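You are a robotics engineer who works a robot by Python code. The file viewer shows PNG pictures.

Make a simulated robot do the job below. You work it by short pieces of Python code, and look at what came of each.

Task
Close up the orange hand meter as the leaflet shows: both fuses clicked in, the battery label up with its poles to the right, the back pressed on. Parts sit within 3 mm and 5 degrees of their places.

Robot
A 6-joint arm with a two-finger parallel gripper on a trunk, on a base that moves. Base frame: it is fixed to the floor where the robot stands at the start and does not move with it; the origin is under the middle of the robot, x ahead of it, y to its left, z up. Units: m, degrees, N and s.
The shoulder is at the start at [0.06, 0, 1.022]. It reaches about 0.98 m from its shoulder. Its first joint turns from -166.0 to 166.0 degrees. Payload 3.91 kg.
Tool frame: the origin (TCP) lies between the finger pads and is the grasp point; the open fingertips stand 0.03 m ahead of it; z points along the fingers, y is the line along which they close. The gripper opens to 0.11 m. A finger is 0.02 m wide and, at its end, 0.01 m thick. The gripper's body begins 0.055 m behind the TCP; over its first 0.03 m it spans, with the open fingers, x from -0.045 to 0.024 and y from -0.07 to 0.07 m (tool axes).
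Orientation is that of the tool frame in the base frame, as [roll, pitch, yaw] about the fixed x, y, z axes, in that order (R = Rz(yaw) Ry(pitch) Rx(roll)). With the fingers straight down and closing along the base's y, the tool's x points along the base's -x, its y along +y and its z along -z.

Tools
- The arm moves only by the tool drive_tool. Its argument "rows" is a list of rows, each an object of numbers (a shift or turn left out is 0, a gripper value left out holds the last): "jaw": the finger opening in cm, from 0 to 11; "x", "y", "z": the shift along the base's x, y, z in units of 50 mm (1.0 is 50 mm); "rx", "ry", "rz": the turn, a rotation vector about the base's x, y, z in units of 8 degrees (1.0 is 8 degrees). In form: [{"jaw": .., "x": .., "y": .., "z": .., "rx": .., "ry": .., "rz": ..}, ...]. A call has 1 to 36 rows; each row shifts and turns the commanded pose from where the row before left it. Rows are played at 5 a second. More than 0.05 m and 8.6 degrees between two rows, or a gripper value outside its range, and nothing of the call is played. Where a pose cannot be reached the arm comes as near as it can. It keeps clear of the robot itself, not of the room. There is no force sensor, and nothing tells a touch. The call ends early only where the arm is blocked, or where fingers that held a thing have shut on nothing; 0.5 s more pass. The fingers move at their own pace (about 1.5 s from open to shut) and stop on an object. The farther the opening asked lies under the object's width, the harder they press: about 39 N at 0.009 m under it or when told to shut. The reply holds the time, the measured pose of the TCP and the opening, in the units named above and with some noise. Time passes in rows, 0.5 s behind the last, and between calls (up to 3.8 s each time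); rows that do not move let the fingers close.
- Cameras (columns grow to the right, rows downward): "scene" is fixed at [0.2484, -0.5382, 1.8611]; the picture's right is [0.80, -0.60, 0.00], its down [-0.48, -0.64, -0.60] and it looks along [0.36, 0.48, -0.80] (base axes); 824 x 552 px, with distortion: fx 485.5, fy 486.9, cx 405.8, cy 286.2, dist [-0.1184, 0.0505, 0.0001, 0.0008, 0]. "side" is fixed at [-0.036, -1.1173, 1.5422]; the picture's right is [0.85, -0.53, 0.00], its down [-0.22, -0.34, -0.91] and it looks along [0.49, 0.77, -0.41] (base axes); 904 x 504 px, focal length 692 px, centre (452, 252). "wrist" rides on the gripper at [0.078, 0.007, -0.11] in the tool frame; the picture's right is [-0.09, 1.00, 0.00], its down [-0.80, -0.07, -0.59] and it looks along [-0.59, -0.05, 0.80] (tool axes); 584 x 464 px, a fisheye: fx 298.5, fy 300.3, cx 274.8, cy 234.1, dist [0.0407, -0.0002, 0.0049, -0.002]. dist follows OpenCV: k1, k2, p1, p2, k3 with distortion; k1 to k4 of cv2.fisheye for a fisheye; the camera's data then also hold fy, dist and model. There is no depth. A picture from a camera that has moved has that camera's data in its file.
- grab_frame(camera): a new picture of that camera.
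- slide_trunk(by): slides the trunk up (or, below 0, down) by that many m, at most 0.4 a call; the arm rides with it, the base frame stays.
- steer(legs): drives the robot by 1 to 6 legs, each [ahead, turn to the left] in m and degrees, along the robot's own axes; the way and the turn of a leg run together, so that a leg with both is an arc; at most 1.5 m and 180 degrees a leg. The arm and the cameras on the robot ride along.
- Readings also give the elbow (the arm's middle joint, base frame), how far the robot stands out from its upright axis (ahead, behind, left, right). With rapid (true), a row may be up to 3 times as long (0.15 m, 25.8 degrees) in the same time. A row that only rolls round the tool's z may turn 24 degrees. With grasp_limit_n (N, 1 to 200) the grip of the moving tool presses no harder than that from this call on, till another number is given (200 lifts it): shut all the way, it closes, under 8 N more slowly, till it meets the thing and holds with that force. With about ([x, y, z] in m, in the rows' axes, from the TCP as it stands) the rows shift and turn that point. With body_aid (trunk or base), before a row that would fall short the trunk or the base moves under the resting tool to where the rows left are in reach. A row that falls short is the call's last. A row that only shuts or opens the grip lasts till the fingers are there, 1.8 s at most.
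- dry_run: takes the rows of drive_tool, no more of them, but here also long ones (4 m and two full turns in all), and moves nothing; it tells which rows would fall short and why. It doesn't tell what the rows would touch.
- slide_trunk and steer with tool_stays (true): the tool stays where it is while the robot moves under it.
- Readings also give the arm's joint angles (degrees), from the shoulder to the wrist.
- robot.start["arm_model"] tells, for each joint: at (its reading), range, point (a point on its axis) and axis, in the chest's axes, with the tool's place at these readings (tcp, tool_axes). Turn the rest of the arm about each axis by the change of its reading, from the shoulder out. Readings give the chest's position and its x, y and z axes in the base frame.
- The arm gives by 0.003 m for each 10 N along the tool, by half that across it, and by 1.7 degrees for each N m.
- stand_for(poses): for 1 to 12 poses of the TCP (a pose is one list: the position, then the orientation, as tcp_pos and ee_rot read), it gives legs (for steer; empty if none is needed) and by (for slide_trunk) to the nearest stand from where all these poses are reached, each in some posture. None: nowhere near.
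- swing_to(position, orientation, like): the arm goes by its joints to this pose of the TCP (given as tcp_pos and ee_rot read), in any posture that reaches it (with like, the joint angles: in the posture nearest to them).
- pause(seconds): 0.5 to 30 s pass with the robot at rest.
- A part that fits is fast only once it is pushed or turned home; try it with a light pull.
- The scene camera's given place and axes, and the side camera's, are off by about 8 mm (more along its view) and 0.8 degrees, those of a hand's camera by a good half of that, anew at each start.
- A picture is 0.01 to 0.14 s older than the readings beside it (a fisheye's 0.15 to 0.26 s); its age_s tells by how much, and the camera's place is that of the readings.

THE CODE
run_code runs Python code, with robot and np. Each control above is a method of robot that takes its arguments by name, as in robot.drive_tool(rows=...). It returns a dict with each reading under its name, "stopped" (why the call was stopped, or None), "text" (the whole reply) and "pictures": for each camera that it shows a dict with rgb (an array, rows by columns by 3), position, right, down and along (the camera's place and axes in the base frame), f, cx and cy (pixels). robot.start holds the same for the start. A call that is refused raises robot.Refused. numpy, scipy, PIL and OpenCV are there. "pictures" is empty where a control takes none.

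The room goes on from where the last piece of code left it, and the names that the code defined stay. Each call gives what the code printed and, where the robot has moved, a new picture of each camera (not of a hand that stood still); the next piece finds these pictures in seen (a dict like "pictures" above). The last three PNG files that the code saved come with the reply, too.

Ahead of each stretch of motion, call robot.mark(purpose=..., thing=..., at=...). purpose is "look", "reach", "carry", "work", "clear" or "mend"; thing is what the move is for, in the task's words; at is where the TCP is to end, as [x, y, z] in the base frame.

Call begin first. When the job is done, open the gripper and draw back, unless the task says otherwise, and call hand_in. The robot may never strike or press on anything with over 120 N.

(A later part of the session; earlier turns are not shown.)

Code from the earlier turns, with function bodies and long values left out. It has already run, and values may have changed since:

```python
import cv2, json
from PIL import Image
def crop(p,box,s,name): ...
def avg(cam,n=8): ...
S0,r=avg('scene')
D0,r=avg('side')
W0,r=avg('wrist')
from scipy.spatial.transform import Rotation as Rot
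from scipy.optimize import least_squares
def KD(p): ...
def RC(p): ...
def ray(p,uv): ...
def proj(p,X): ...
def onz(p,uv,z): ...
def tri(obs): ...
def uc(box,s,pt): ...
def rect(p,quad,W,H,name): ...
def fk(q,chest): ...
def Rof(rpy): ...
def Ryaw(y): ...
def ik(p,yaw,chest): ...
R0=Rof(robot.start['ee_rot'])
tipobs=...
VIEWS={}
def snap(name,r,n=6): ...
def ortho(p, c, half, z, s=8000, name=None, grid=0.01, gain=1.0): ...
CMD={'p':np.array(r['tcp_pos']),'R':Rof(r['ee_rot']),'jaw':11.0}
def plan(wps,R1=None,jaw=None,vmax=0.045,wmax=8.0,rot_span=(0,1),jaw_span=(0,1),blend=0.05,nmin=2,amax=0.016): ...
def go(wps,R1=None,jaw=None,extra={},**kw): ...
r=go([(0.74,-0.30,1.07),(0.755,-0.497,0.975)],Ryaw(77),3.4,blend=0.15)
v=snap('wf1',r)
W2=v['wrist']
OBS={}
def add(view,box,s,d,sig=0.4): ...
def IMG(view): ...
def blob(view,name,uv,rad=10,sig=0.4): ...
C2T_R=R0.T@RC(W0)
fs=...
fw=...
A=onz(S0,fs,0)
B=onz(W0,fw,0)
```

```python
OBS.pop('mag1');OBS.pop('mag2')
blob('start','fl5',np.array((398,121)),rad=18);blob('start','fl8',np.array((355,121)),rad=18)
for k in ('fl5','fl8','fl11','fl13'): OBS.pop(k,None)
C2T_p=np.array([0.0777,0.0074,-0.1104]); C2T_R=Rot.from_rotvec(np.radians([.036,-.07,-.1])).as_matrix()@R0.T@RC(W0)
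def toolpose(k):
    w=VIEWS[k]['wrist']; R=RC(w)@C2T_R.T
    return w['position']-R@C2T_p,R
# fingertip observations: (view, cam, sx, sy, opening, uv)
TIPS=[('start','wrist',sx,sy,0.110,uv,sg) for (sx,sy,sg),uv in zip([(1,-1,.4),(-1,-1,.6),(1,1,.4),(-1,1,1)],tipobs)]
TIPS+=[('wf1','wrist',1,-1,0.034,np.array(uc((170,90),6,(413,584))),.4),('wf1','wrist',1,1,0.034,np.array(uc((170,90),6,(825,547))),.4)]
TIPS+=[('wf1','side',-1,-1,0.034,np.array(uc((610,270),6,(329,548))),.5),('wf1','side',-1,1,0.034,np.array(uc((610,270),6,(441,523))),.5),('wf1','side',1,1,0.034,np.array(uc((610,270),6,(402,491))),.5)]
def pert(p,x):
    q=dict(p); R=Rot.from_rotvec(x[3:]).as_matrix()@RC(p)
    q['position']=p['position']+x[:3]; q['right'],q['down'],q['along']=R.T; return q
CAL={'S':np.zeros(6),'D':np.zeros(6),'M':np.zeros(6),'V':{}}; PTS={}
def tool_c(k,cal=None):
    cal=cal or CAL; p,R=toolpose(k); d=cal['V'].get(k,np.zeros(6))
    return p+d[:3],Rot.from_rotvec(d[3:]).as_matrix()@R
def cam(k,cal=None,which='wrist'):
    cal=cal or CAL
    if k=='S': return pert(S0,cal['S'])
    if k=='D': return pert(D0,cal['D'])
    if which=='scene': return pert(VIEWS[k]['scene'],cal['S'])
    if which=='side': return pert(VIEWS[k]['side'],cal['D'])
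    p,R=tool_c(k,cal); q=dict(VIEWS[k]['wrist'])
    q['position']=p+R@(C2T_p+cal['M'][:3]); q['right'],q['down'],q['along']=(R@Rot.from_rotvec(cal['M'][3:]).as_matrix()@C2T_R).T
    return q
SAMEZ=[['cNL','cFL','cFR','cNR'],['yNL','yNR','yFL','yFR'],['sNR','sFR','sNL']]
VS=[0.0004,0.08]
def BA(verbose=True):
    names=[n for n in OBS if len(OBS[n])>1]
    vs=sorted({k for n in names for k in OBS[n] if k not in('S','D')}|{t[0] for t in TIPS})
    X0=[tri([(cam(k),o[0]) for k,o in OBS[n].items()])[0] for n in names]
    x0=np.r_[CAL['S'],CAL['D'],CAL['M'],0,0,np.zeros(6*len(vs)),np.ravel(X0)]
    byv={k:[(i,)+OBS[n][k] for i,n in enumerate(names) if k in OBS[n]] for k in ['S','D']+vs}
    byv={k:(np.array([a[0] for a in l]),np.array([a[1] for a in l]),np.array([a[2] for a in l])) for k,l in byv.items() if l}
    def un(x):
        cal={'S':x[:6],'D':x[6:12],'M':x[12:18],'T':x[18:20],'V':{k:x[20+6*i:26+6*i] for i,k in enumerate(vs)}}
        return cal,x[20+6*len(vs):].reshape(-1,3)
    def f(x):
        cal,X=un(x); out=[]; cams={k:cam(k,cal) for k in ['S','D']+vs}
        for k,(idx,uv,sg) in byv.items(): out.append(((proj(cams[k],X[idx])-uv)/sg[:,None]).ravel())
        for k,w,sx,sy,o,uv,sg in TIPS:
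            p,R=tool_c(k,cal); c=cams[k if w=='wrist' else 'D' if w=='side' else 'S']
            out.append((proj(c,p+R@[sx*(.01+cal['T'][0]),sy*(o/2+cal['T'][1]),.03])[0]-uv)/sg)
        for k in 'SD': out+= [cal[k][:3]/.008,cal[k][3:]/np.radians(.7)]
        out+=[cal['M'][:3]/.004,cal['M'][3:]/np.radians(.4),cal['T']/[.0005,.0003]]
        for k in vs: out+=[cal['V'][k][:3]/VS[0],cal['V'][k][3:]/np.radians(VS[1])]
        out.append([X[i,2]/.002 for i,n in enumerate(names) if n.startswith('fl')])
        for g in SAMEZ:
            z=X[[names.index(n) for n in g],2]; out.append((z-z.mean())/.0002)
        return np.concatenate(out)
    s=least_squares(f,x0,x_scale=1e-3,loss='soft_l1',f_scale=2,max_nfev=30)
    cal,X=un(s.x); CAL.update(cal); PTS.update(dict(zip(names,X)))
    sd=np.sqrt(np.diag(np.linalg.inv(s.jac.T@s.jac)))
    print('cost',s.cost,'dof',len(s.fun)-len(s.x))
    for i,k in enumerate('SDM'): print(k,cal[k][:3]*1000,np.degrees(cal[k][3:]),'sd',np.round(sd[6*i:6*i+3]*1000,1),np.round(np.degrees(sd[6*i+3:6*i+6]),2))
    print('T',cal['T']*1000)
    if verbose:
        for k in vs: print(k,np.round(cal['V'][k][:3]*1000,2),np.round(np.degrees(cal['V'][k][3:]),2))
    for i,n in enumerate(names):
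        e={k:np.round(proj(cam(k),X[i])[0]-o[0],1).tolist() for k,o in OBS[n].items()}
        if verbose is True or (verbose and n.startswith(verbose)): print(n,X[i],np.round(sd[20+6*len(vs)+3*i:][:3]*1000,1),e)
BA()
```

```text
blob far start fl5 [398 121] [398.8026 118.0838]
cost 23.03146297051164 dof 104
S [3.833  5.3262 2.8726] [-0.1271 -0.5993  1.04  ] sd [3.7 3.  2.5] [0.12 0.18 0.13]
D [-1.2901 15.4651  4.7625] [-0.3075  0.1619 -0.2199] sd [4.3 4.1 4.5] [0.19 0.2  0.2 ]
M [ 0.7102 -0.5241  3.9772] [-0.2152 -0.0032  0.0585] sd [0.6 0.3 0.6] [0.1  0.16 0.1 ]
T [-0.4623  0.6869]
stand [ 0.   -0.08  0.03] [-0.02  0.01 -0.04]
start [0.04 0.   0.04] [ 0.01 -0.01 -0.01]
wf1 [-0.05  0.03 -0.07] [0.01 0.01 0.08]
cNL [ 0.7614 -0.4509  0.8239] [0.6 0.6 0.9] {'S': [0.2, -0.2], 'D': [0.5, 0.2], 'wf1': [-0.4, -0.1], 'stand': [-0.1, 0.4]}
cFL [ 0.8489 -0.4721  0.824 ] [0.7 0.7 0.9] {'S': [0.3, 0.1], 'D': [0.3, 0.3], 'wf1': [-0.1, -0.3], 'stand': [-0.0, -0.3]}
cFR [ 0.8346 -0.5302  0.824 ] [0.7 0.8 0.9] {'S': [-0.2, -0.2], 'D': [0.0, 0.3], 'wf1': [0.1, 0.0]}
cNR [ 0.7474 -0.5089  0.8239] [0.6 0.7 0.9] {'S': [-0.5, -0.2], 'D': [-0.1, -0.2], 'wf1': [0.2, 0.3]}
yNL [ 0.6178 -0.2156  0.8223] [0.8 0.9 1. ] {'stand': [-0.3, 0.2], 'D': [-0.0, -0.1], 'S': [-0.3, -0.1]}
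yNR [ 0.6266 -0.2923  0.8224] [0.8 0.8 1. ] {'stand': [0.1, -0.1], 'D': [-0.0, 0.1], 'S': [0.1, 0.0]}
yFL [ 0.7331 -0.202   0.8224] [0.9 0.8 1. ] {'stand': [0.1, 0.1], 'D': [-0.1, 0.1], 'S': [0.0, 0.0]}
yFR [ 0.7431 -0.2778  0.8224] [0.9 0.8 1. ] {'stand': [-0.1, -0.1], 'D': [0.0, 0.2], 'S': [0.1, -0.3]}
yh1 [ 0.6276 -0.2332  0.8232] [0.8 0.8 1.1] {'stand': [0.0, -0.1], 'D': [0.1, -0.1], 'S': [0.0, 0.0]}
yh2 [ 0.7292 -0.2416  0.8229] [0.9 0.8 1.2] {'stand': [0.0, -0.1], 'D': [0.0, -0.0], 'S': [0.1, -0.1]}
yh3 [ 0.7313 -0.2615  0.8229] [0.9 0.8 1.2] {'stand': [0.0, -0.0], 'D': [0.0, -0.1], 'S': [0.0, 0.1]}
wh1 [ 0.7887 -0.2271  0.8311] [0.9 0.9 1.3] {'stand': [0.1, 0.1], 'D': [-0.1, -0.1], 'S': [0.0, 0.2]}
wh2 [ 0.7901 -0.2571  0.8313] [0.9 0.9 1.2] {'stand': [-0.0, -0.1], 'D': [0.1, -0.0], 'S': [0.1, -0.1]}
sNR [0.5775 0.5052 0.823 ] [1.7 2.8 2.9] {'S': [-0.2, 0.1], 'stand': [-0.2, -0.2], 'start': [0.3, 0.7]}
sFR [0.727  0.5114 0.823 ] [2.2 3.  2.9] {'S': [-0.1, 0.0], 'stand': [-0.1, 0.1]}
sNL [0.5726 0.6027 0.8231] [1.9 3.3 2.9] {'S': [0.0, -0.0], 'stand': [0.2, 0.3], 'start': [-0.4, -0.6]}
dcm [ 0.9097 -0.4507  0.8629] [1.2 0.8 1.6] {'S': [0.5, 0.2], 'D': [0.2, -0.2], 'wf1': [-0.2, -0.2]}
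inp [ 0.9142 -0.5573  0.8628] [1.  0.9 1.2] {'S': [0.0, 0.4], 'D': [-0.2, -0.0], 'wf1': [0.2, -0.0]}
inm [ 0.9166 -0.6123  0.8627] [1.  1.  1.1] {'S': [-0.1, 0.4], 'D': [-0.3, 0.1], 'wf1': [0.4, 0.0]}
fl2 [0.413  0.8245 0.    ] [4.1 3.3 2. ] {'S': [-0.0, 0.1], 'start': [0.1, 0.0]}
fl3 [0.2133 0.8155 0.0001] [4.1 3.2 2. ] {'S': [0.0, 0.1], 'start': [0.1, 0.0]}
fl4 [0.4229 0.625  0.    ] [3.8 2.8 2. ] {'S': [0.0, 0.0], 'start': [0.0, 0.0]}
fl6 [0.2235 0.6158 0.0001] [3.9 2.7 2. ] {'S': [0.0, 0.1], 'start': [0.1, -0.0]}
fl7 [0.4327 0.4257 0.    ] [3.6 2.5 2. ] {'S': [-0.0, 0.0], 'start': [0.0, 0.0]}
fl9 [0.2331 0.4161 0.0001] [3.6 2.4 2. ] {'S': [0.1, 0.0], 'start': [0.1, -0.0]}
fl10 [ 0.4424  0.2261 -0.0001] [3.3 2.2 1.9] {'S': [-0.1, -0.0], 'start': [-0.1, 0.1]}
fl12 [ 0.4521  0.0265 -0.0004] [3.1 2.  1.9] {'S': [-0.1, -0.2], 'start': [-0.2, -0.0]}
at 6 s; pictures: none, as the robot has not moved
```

```python
c=cam('wf1')
print('white',tri([(cam('S'),uc((545,400),11,(425,482))),(cam('D'),uc((625,370),11,(435,360))),(c,uc((250,60),9,(398,497)))]))
print('blue',tri([(cam('S'),uc((545,400),11,(608,432))),(cam('D'),uc((625,370),11,(700,378))),(c,uc((250,60),9,(860,495)))]))
def cyl(c,yaw,L,r,caps=(),pitch=0):
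    a=np.array([np.cos(np.radians(yaw))*np.cos(np.radians(pitch)),np.sin(np.radians(yaw))*np.cos(np.radians(pitch)),np.sin(np.radians(pitch))]); b=np.cross([0,0,1],a); b/=np.linalg.norm(b); u=np.cross(a,b)
    t=np.linspace(0,2*np.pi,40)[:,None]
    return [np.array(c)+a*s+r*(np.cos(t)*b+np.sin(t)*u) for s in (-L/2,L/2)+tuple(caps)]
def over(p,box,s,lines,name=None,gain=1,cols=None):
    x0,y0,x1,y1=box
    im=cv2.resize(np.ascontiguousarray(p['rgb'][y0:y1,x0:x1]),None,fx=s,fy=s,interpolation=cv2.INTER_CUBIC)
    if gain!=1: im=(255*(im/255.)**(1/gain)).astype(np.uint8)
    for i,l in enumerate(lines):
        col=cols[i] if cols else (255,0,255)
        uv=(proj(p,l)-[x0,y0]+.5)*s-.5
        if len(uv)==1: cv2.drawMarker(im,tuple(np.round(uv[0]).astype(int).tolist()),col,cv2.MARKER_CROSS,12,1)
        else: cv2.polylines(im,[np.round(uv*16).astype(np.int32)],False,col,1,cv2.LINE_AA,4)
    if name: Image.fromarray(im).save(name)
    return im
ortho(c,(0.798,-0.49),(0.06,0.05),0.838,name='a.png')
ortho(c,(0.798,-0.49),(0.06,0.05),0.827,name='b.png')
print(onz(c,[uc((250,60),9,p) for p in [(391,330),(407,660)]],0.838))
print(onz(c,[uc((250,60),9,p) for p in [(705,438),(1012,553)]],0.827))
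```

```text
white (array([ 0.7764, -0.4847,  0.8386]), [array([-0.1, -0.2]), array([0.4, 0.1]), array([-0.5,  0.1])])
blue (array([ 0.8194, -0.5   ,  0.828 ]), [array([-0.2, -0.1]), array([0.1, 0. ]), array([0.2, 0.3])])
[[ 0.7807 -0.4699  0.838 ]
 [ 0.7731 -0.5001  0.838 ]]
[[ 0.8062 -0.4905  0.827 ]
 [ 0.8329 -0.5096  0.827 ]]
at 6 s; pictures: a.png, b.png
```

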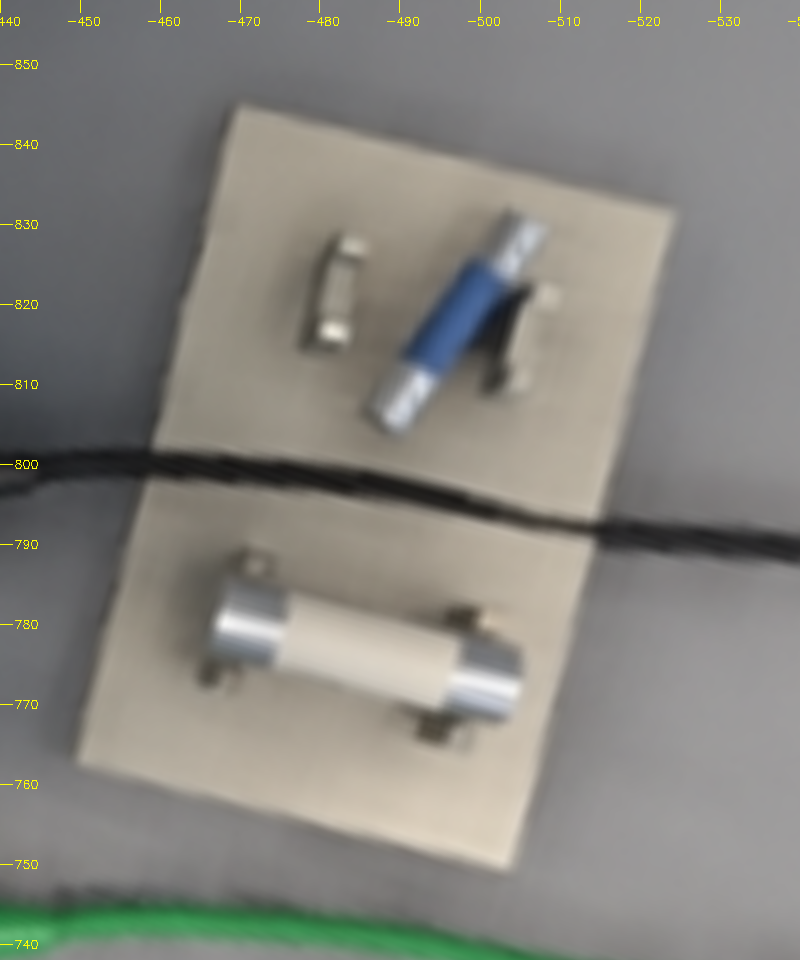

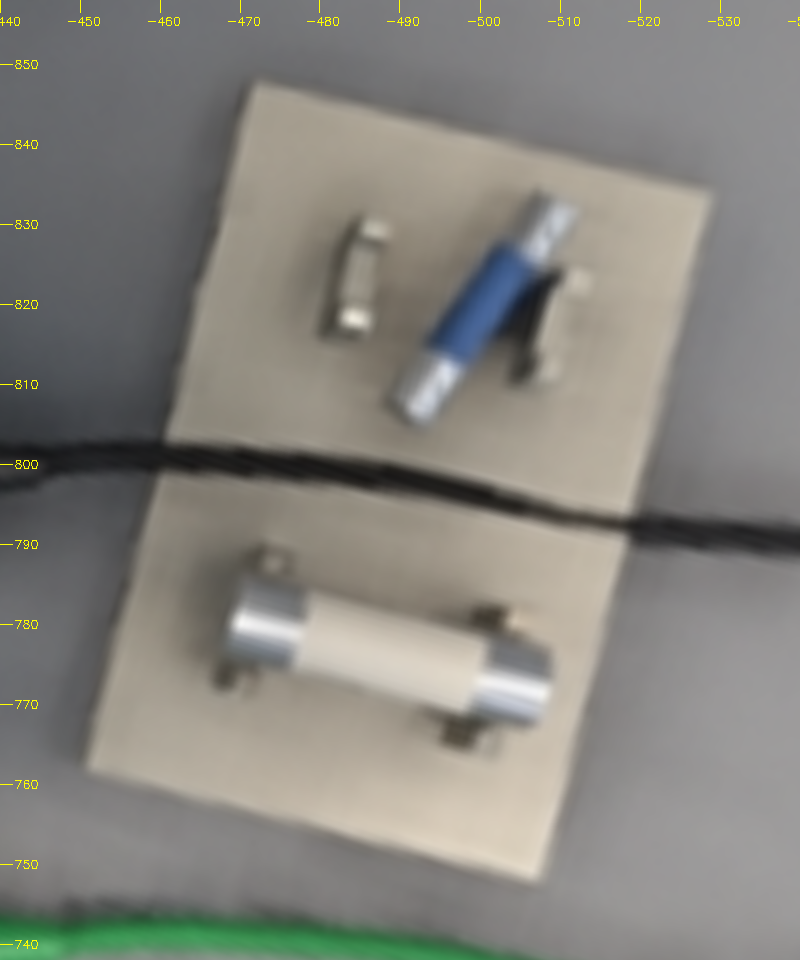

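```python
def eul(R): return Rot.from_matrix(R).as_euler('xyz',degrees=True)
def sync(k):
    p,R=tool_c(k); print('sync: actual-cmd',(p-CMD['p'])*1000,np.degrees(Rot.from_matrix(R@CMD['R'].T).as_rotvec()))
    CMD['p']=p.copy(); CMD['R']=R.copy()
def rep(k):
    p,R=toolpose(k); print(k,'campose tool',p,eul(R),'minus cmd',(p-CMD['p'])*1000,np.degrees(Rot.from_matrix(R@CMD['R'].T).as_rotvec()))
sync('wf1')
robot.mark(purpose='reach',thing='white fuse',at=[0.7768,-0.4847,0.888])
r=go([(0.7768,-0.4847,0.915),(0.7768,-0.4847,0.888)],Ryaw(76.3),2.4,vmax=0.025)
v=snap('wf2',r); rep('wf2')
c=cam('wf2'); WF=np.array([0.7768,-0.4847,0.8385])
over(c,(205,110,425,270),5,cyl(WF,76.3,.038,.00515,(-.011,.011)),'a.png')
crop(c,(205,110,425,270),6,'b.png')
crop(v['side'],(630,340,730,435),10,'c.png')
```

```text
sync: actual-cmd [ 0.5339 -0.6921  0.2673] [ 0.1276 -0.006  -0.1247]
7 rows; stopped: None cmd [ 0.7768 -0.4847  0.888 ] tcp [0.7771, -0.4843, 0.8881] [-179.8, 0.3, 76.7] open 0.0239 q [46.3, 49.3, 0.0, 71.9, -0.5, 58.7, 56.9] chest [0.2621, -0.0005, 1.0217]
wf2 campose tool [ 0.7768 -0.482   0.8895] [-179.7812    0.2132   76.7092] minus cmd [0.0309 2.6801 1.519 ] [-0.1563  0.2625  0.4088]
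at 8 s; pictures: scene, wrist, side, a.png, b.png, c.png
```

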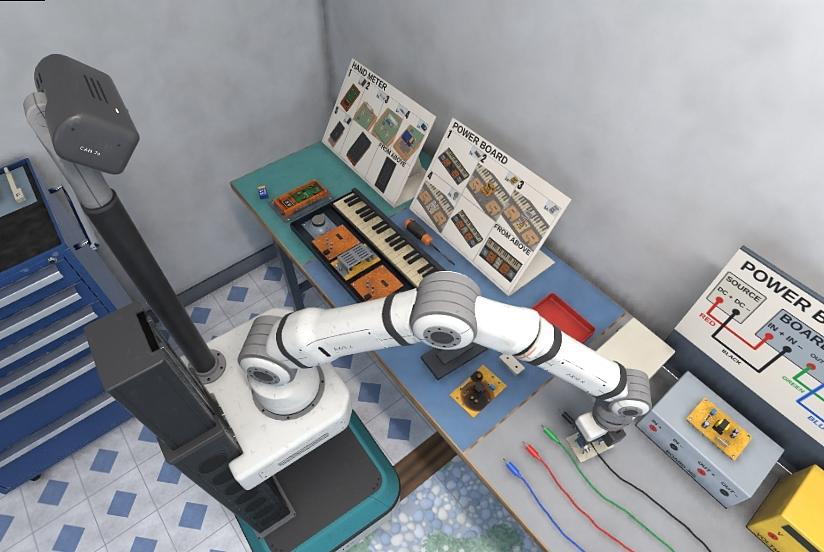

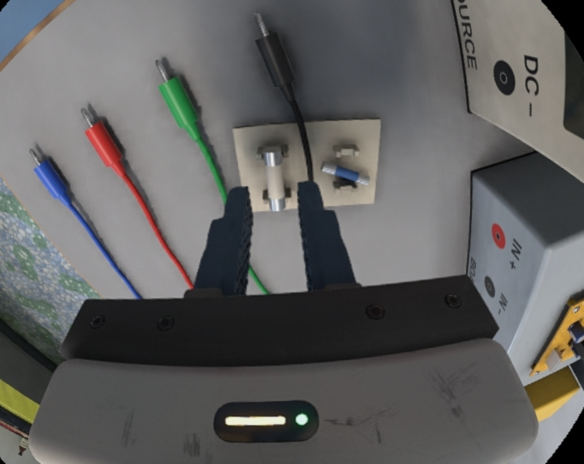

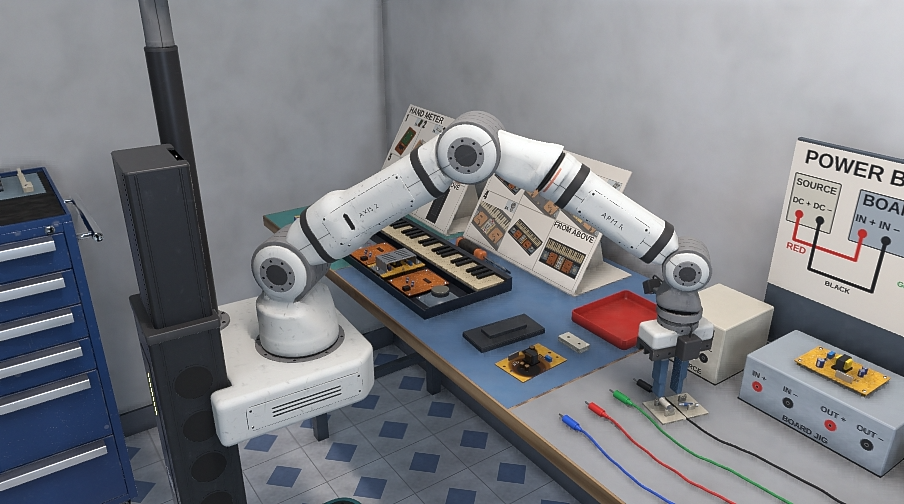

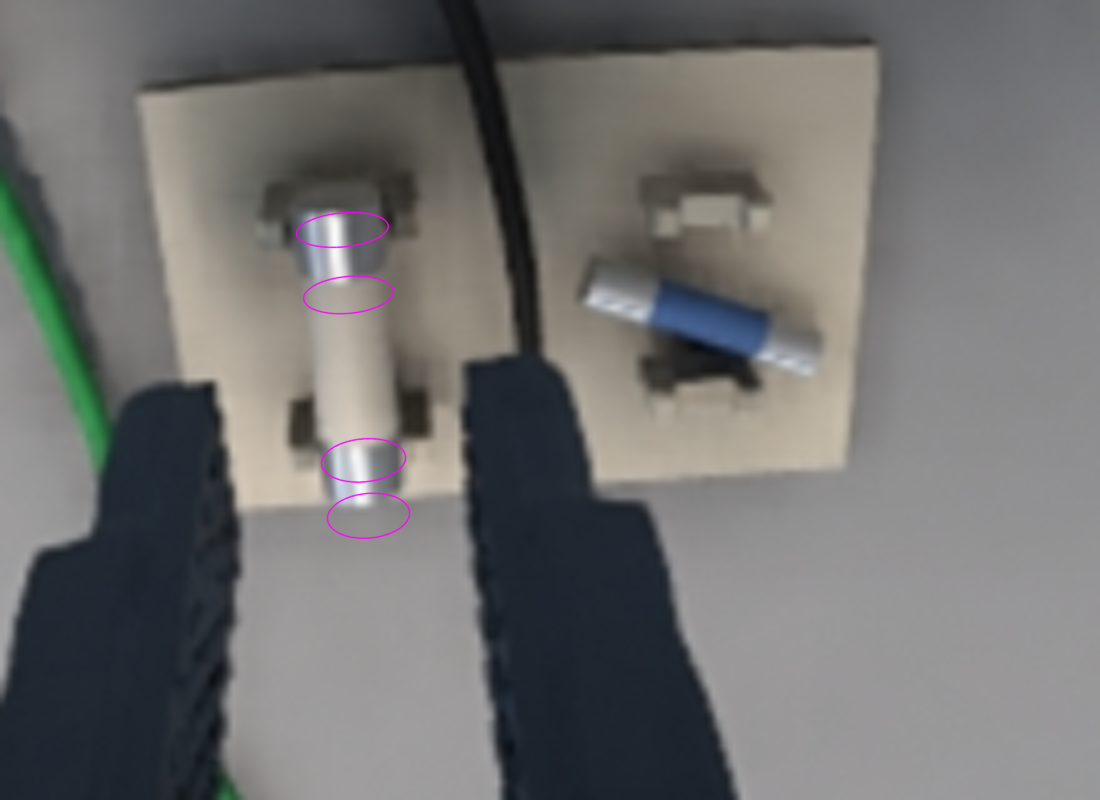

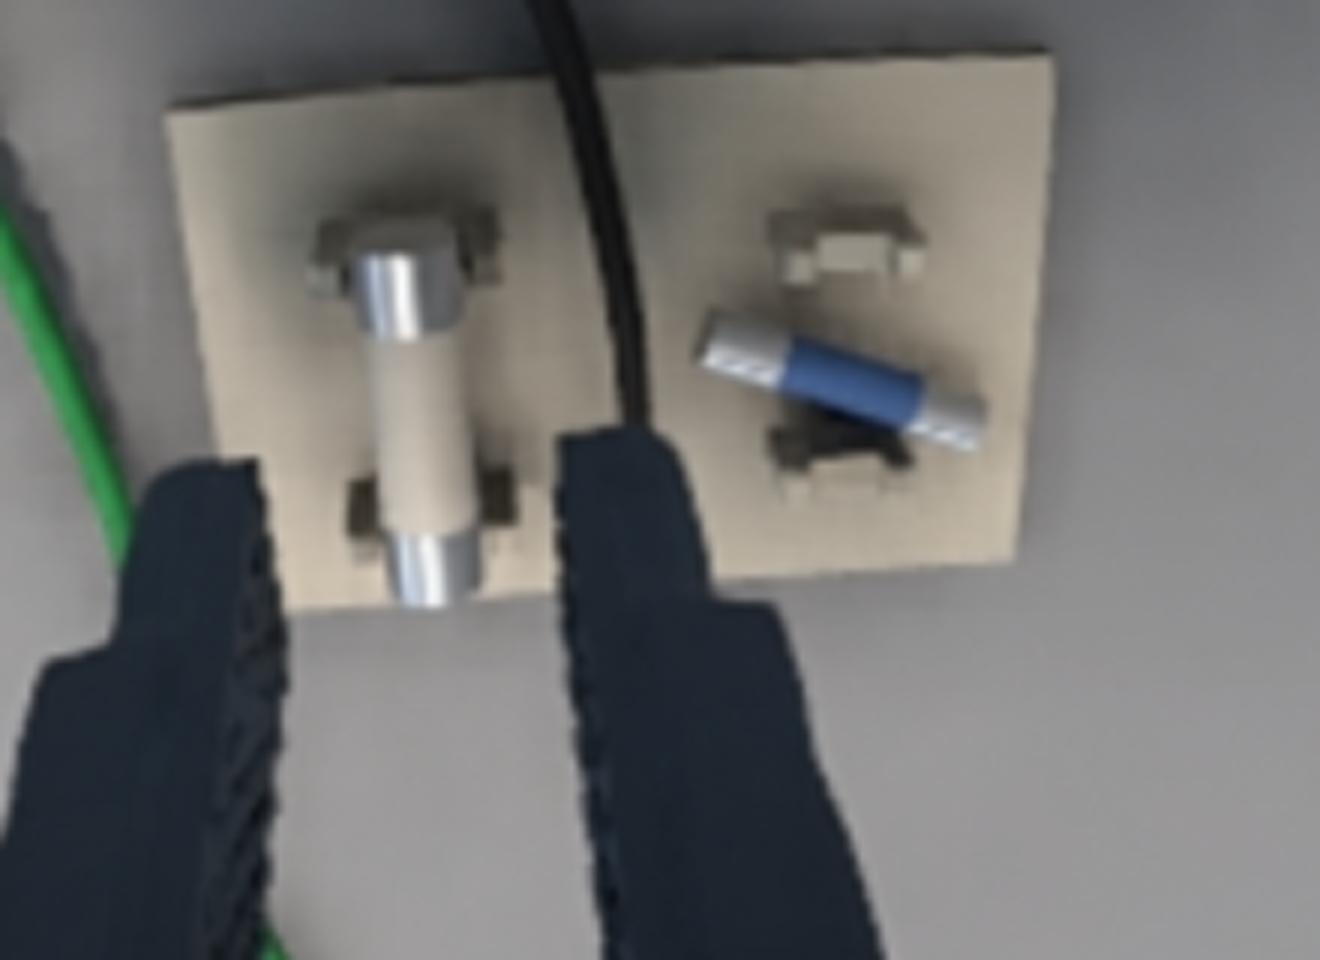

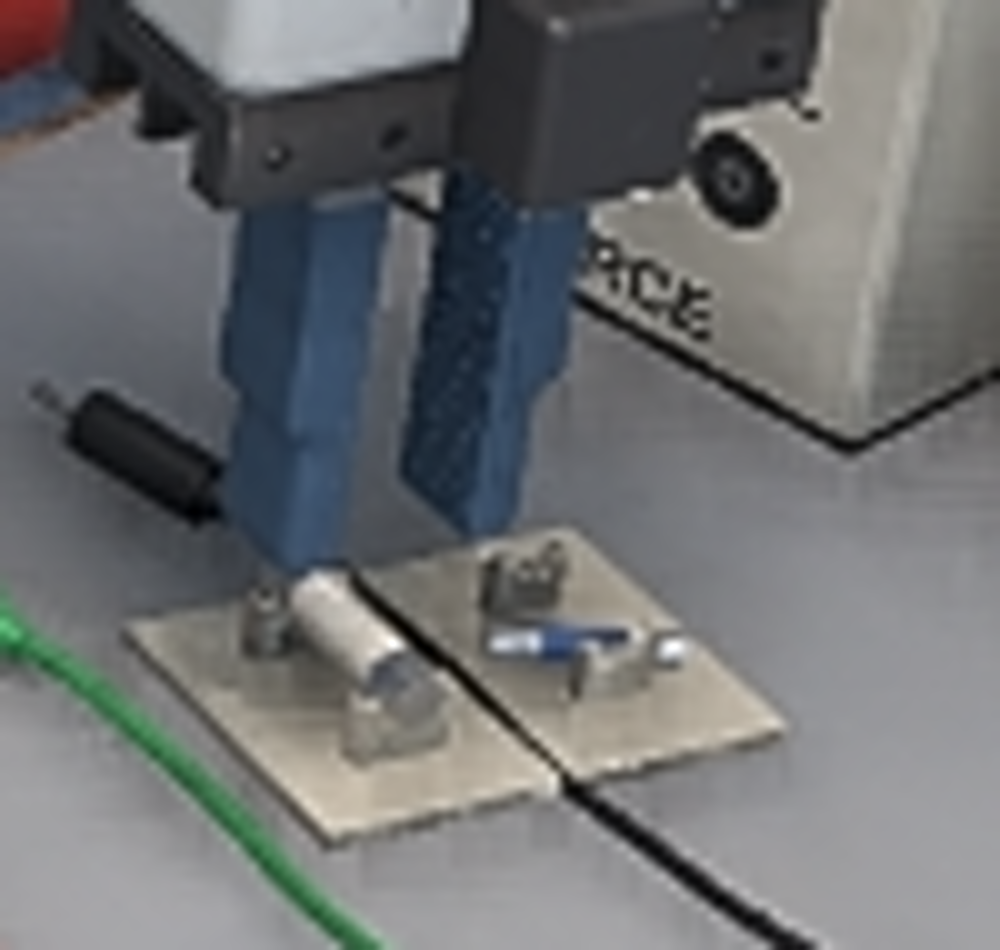

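```python
print(r['pictures'].keys(), [r['pictures'][k]['position'] for k in r['pictures']], v['wrist']['position'], seen['wrist']['position'])
print(r['text'])
add('wf2',(205,110),6,dict(cNL=(166,116),cFL=(1054,55),cFR=(1014,561)))
for n,uv,rad in [('dcm',(504,77),24),('inp',(499,236),18),('inm',(490,286),16)]: blob('wf2',n,np.array(uv),rad,0.6)
TIPS+=[('wf2','wrist',1,-1,0.024,np.array(uc((205,110),6,(259,457))),.4),('wf2','wrist',1,1,0.024,np.array(uc((205,110),6,(556,433))),.4)]
TIPS+=[('wf2','side',-1,-1,0.024,np.array(uc((630,340),10,(340,566))),.5),('wf2','side',-1,1,0.024,np.array(uc((630,340),10,(466,541))),.5),('wf2','side',1,1,0.024,np.array(uc((630,340),10,(399,483))),.5)]
def campose(k):
    w=VIEWS[k]['wrist']; R=RC(w)@C2T_R.T
    return w['position']-R@C2T_p,R
def toolpose(k):
    rr=VIEWS[k]['r']; return np.array(rr['tcp_pos']),Rof(rr['ee_rot'])
VS[:]=[0.0008,0.12]
BA('c')
for k in VIEWS: print(k,'fit',tool_c(k)[0],eul(tool_c(k)[1]),'read',toolpose(k)[0],eul(toolpose(k)[1]),'cam',campose(k)[0],eul(campose(k)[1]))
```

```text
dict_keys([]) [] [ 0.8024 -0.4078  0.9996] [ 0.8024 -0.4078  0.9996]
t: 8.0
tcp_pos: [0.7771, -0.4843, 0.8881]
ee_rot: [-179.8, 0.3, 76.7]
opening: 0.0239
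joint angles: [46.3, 49.3, 0.0, 71.9, -0.5, 58.7, 56.9]
elbow: [0.547, -0.2373, 1.2552]
joints allow a turn about the tool's z of: [110.0, -230.0]
trunk travel left (down, up): [-0.447, 0.163]
robot x, y, heading: [0.2618, 0.0004, -0.3]
stands out: [0.578, 0.26, 0.263, 0.538]
chest position: [0.2621, -0.0005, 1.0217]
chest axes: [[1.0, -0.0058, -0.0003], [0.0058, 1.0, 0.0001], [0.0003, -0.0001, 1.0]]
cost 31.07389515002629 dof 126
S [2.5799 2.7835 0.0496] [ 0.0048 -0.691   1.142 ] sd [3.9 3.2 2.8] [0.14 0.2  0.13]
D [ 0.3157 12.8529  2.4798] [-0.1775  0.2099 -0.119 ] sd [4.2 4.1 4.5] [0.19 0.2  0.2 ]
M [ 0.8227 -1.0674  3.7117] [-0.3669  0.0081 -0.0803] sd [0.5 0.4 0.5] [0.11 0.17 0.11]
T [-0.4602  0.717 ]
stand [ 0.47 -0.1   0.18] [-0.04 -0.04  0.06]
start [-0.01 -0.04 -0.06] [ 0.01  0.02 -0.06]
wf1 [-0.2   0.24 -1.32] [0.04 0.13 0.31]
wf2 [-0.28 -0.22  1.05] [-0.03 -0.1  -0.08]
cNL [ 0.7618 -0.4506  0.822 ] [0.6 0.7 1. ] {'S': [0.3, -0.1], 'D': [0.8, 0.4], 'wf1': [-0.0, 0.1], 'stand': [-0.1, 0.6], 'wf2': [-0.3, -0.2]}
cFL [ 0.849 -0.471  0.822] [0.7 0.7 1. ] {'S': [0.1, 0.1], 'D': [0.1, 0.3], 'wf1': [-0.3, -0.2], 'stand': [0.0, -0.3], 'wf2': [0.3, 0.0]}
cFR [ 0.8352 -0.5291  0.822 ] [0.7 0.8 1. ] {'S': [-0.2, -0.3], 'D': [-0.0, 0.2], 'wf1': [0.0, 0.0], 'wf2': [0.0, 0.1]}
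cNR [ 0.7478 -0.5084  0.8219] [0.7 0.7 1. ] {'S': [-0.4, -0.2], 'D': [0.0, -0.2], 'wf1': [0.1, 0.2]}
start fit [0.3767 0.1149 1.1217] [ 179.993    -0.0224 -179.9636] read [0.3767 0.1149 1.1218] [-180.     0.  -179.9] cam [0.3759 0.1156 1.1219] [ 179.9641   -0.07   -180.    ]
stand fit [0.6383 0.113  1.122 ] [-179.9615   -0.0576  179.6588] read [0.6378 0.1131 1.1218] [-180.    -0.1  179.6] cam [0.6388 0.1137 1.1225] [-179.9718   -0.0012  179.7297]
wf1 fit [ 0.7559 -0.4973  0.9731] [-179.8594   -0.1121   77.1125] read [ 0.7561 -0.4975  0.9744] [180.   -0.1  76.8] cam [ 0.7556 -0.4977  0.9753] [-179.9906   -0.1203   76.7934]
wf2 fit [ 0.7768 -0.4845  0.8891] [-179.9029    0.3074   76.6172] read [ 0.7771 -0.4843  0.8881] [-179.8    0.3   76.7] cam [ 0.7768 -0.482   0.8895] [-179.7812    0.2132   76.7092]
at 8 s; pictures: none, as the robot has not moved
```

```python
VS[:]=[0.0005,0.1]
BA('cN')
c=cam('wf2'); d=cam('wf2',which='side')
# centre from symmetric pairs of rim points
e1=np.mean([uc((205,110),6,p) for p in [(353,236),(459,230)]],0); e2=np.mean([uc((205,110),6,p) for p in [(388,584),(486,577)]],0)
print(tri([(c,e2),(d,uc((630,340),10,(400,684)))]))
for z in (0.836,0.837,0.838):
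    E=onz(c,[e1,e2],z); print(z,E.mean(0),np.linalg.norm(E[0]-E[1]),np.degrees(np.arctan2(*(E[0]-E[1])[1::-1])))
WF=onz(c,[e1,e2],0.837).mean(0)
L=cyl(WF,76.6,.038,.00515,(-.011,.011))
over(c,(235,130,315,230),10,L,'a.png'); over(d,(640,380,700,430),18,L,'b.png'); over(cam('S'),(560,420,620,470),18,L,'c.png')
print(tool_c('wf2')[0],eul(tool_c('wf2')[1]))
```

```text
cost 34.983173179994424 dof 126
S [1.9792 2.6566 0.4908] [-0.0056 -0.7106  1.1644] sd [3.7 3.  2.6] [0.13 0.18 0.12]
D [-0.2352 12.8611  4.2452] [-0.2269  0.2459 -0.1328] sd [4.1 4.  4.5] [0.18 0.2  0.19]
M [ 0.8849 -1.0948  3.6106] [-0.3611  0.0104 -0.1168] sd [0.5 0.3 0.5] [0.1  0.16 0.11]
T [-0.4456  0.7355]
stand [ 0.22 -0.02  0.09] [-0.03 -0.04  0.06]
start [-0.01 -0.02 -0.02] [-0.    0.02 -0.05]
wf1 [-0.12  0.24 -1.1 ] [0.05 0.12 0.28]
wf2 [-0.09 -0.25  0.88] [-0.04 -0.09 -0.08]
cNL [ 0.7619 -0.4506  0.8217] [0.5 0.5 0.8] {'S': [0.3, -0.1], 'D': [0.7, 0.4], 'wf1': [0.0, 0.1], 'stand': [-0.1, 0.6], 'wf2': [-0.4, -0.2]}
cNR [ 0.7479 -0.5084  0.8217] [0.5 0.6 0.8] {'S': [-0.4, -0.2], 'D': [-0.0, -0.2], 'wf1': [0.1, 0.2]}
(array([ 0.7726, -0.5005,  0.8375]), [array([-2. , -1.1]), array([ 0.9, -0.1])])
0.836 [ 0.7778 -0.484   0.836 ] 0.03820235848963653 76.2486318282001
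0.837 [ 0.7779 -0.4835  0.837 ] 0.03796257815331236 76.24863182820019
0.838 [ 0.7781 -0.483   0.838 ] 0.03772279781698813 76.24863182820025
[ 0.777  -0.4845  0.889 ] [-179.8995    0.313    76.6182]
at 8 s; pictures: a.png, b.png, c.png
```

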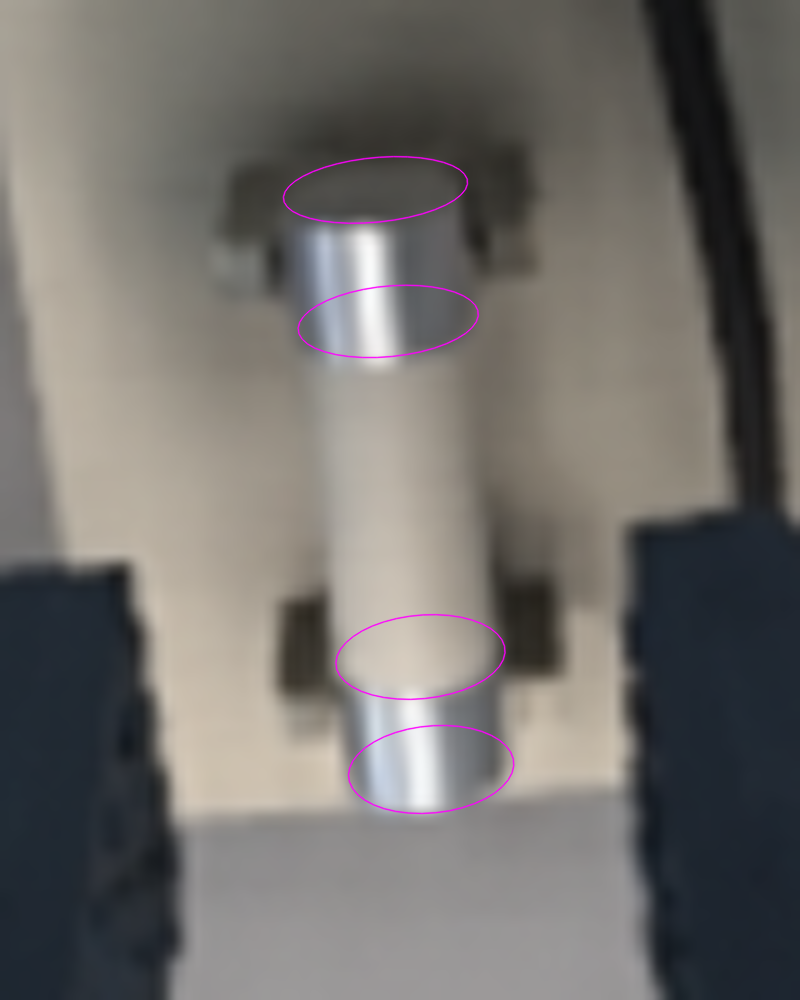

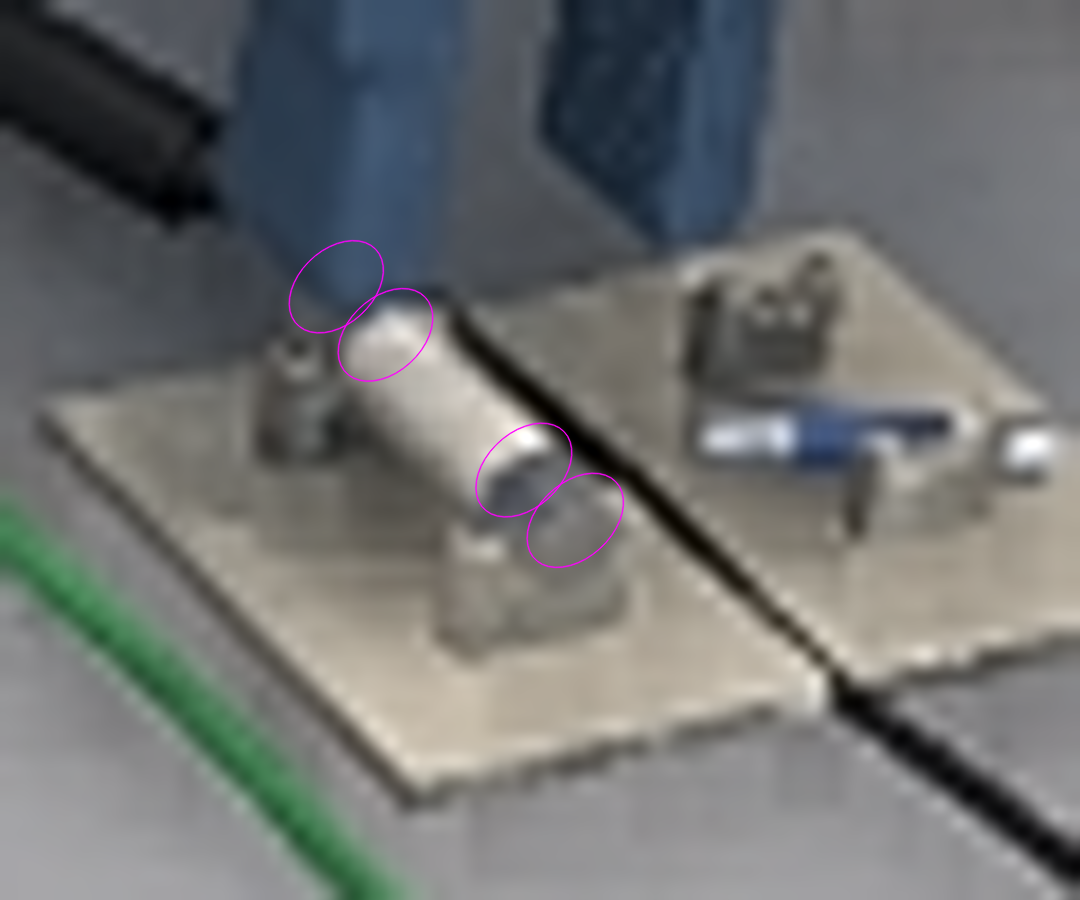

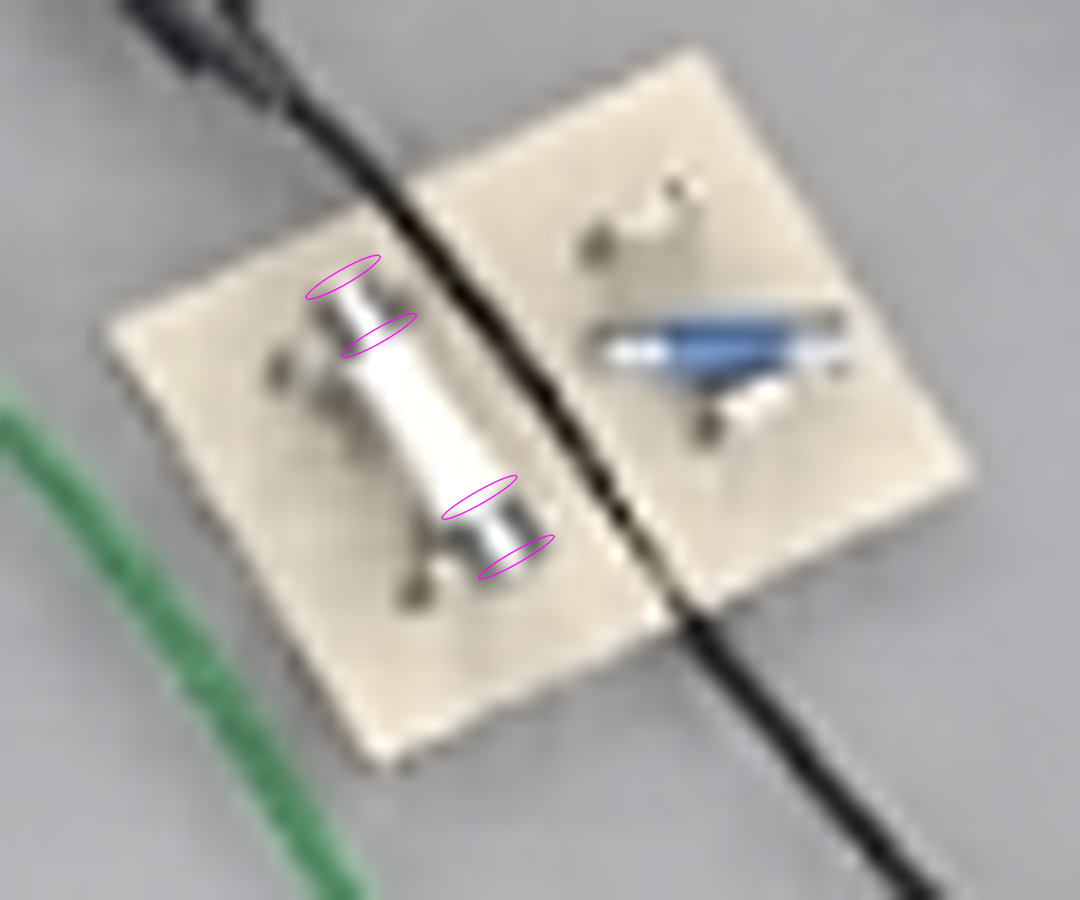

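```python
sync('wf2')
def grip(j,**kw):
    r=robot.drive_tool(rows=[dict(jaw=j)],**kw); CMD['jaw']=j
    print('grip',r['stopped'],r['opening'],r['tcp_pos'],r['ee_rot']); return r
robot.mark(purpose='reach',thing='white fuse',at=[0.7776,-0.4839,0.8628])
r=go([(0.7776,-0.4839,0.8628)],Ryaw(76.4),vmax=0.012)
v=snap('wf3',r)
r=grip(0,grasp_limit_n=30)
v=snap('wf4',r)
crop(VIEWS['wf3']['wrist'],(205,130,425,290),6,'a.png')
crop(v['wrist'],(205,130,425,290),6,'b.png')
crop(v['side'],(630,340,730,435),10,'c.png')
```

```text
sync: actual-cmd [0.2073 0.1529 0.975 ] [-0.2808  0.171   0.3179]
4 rows; stopped: None cmd [ 0.7776 -0.4839  0.8628] tcp [0.7776, -0.4824, 0.8616] [-180.0, -0.1, 76.2] open 0.0239 q [46.4, 51.1, 0.0, 72.9, 0.1, 56.0, 57.0] chest [0.262, -0.0003, 1.0217]
grip None 0.0091 [0.778, -0.4825, 0.8617] [-180.0, -0.1, 76.3]
at 10 s; pictures: scene, wrist, side, a.png, b.png, c.png
```

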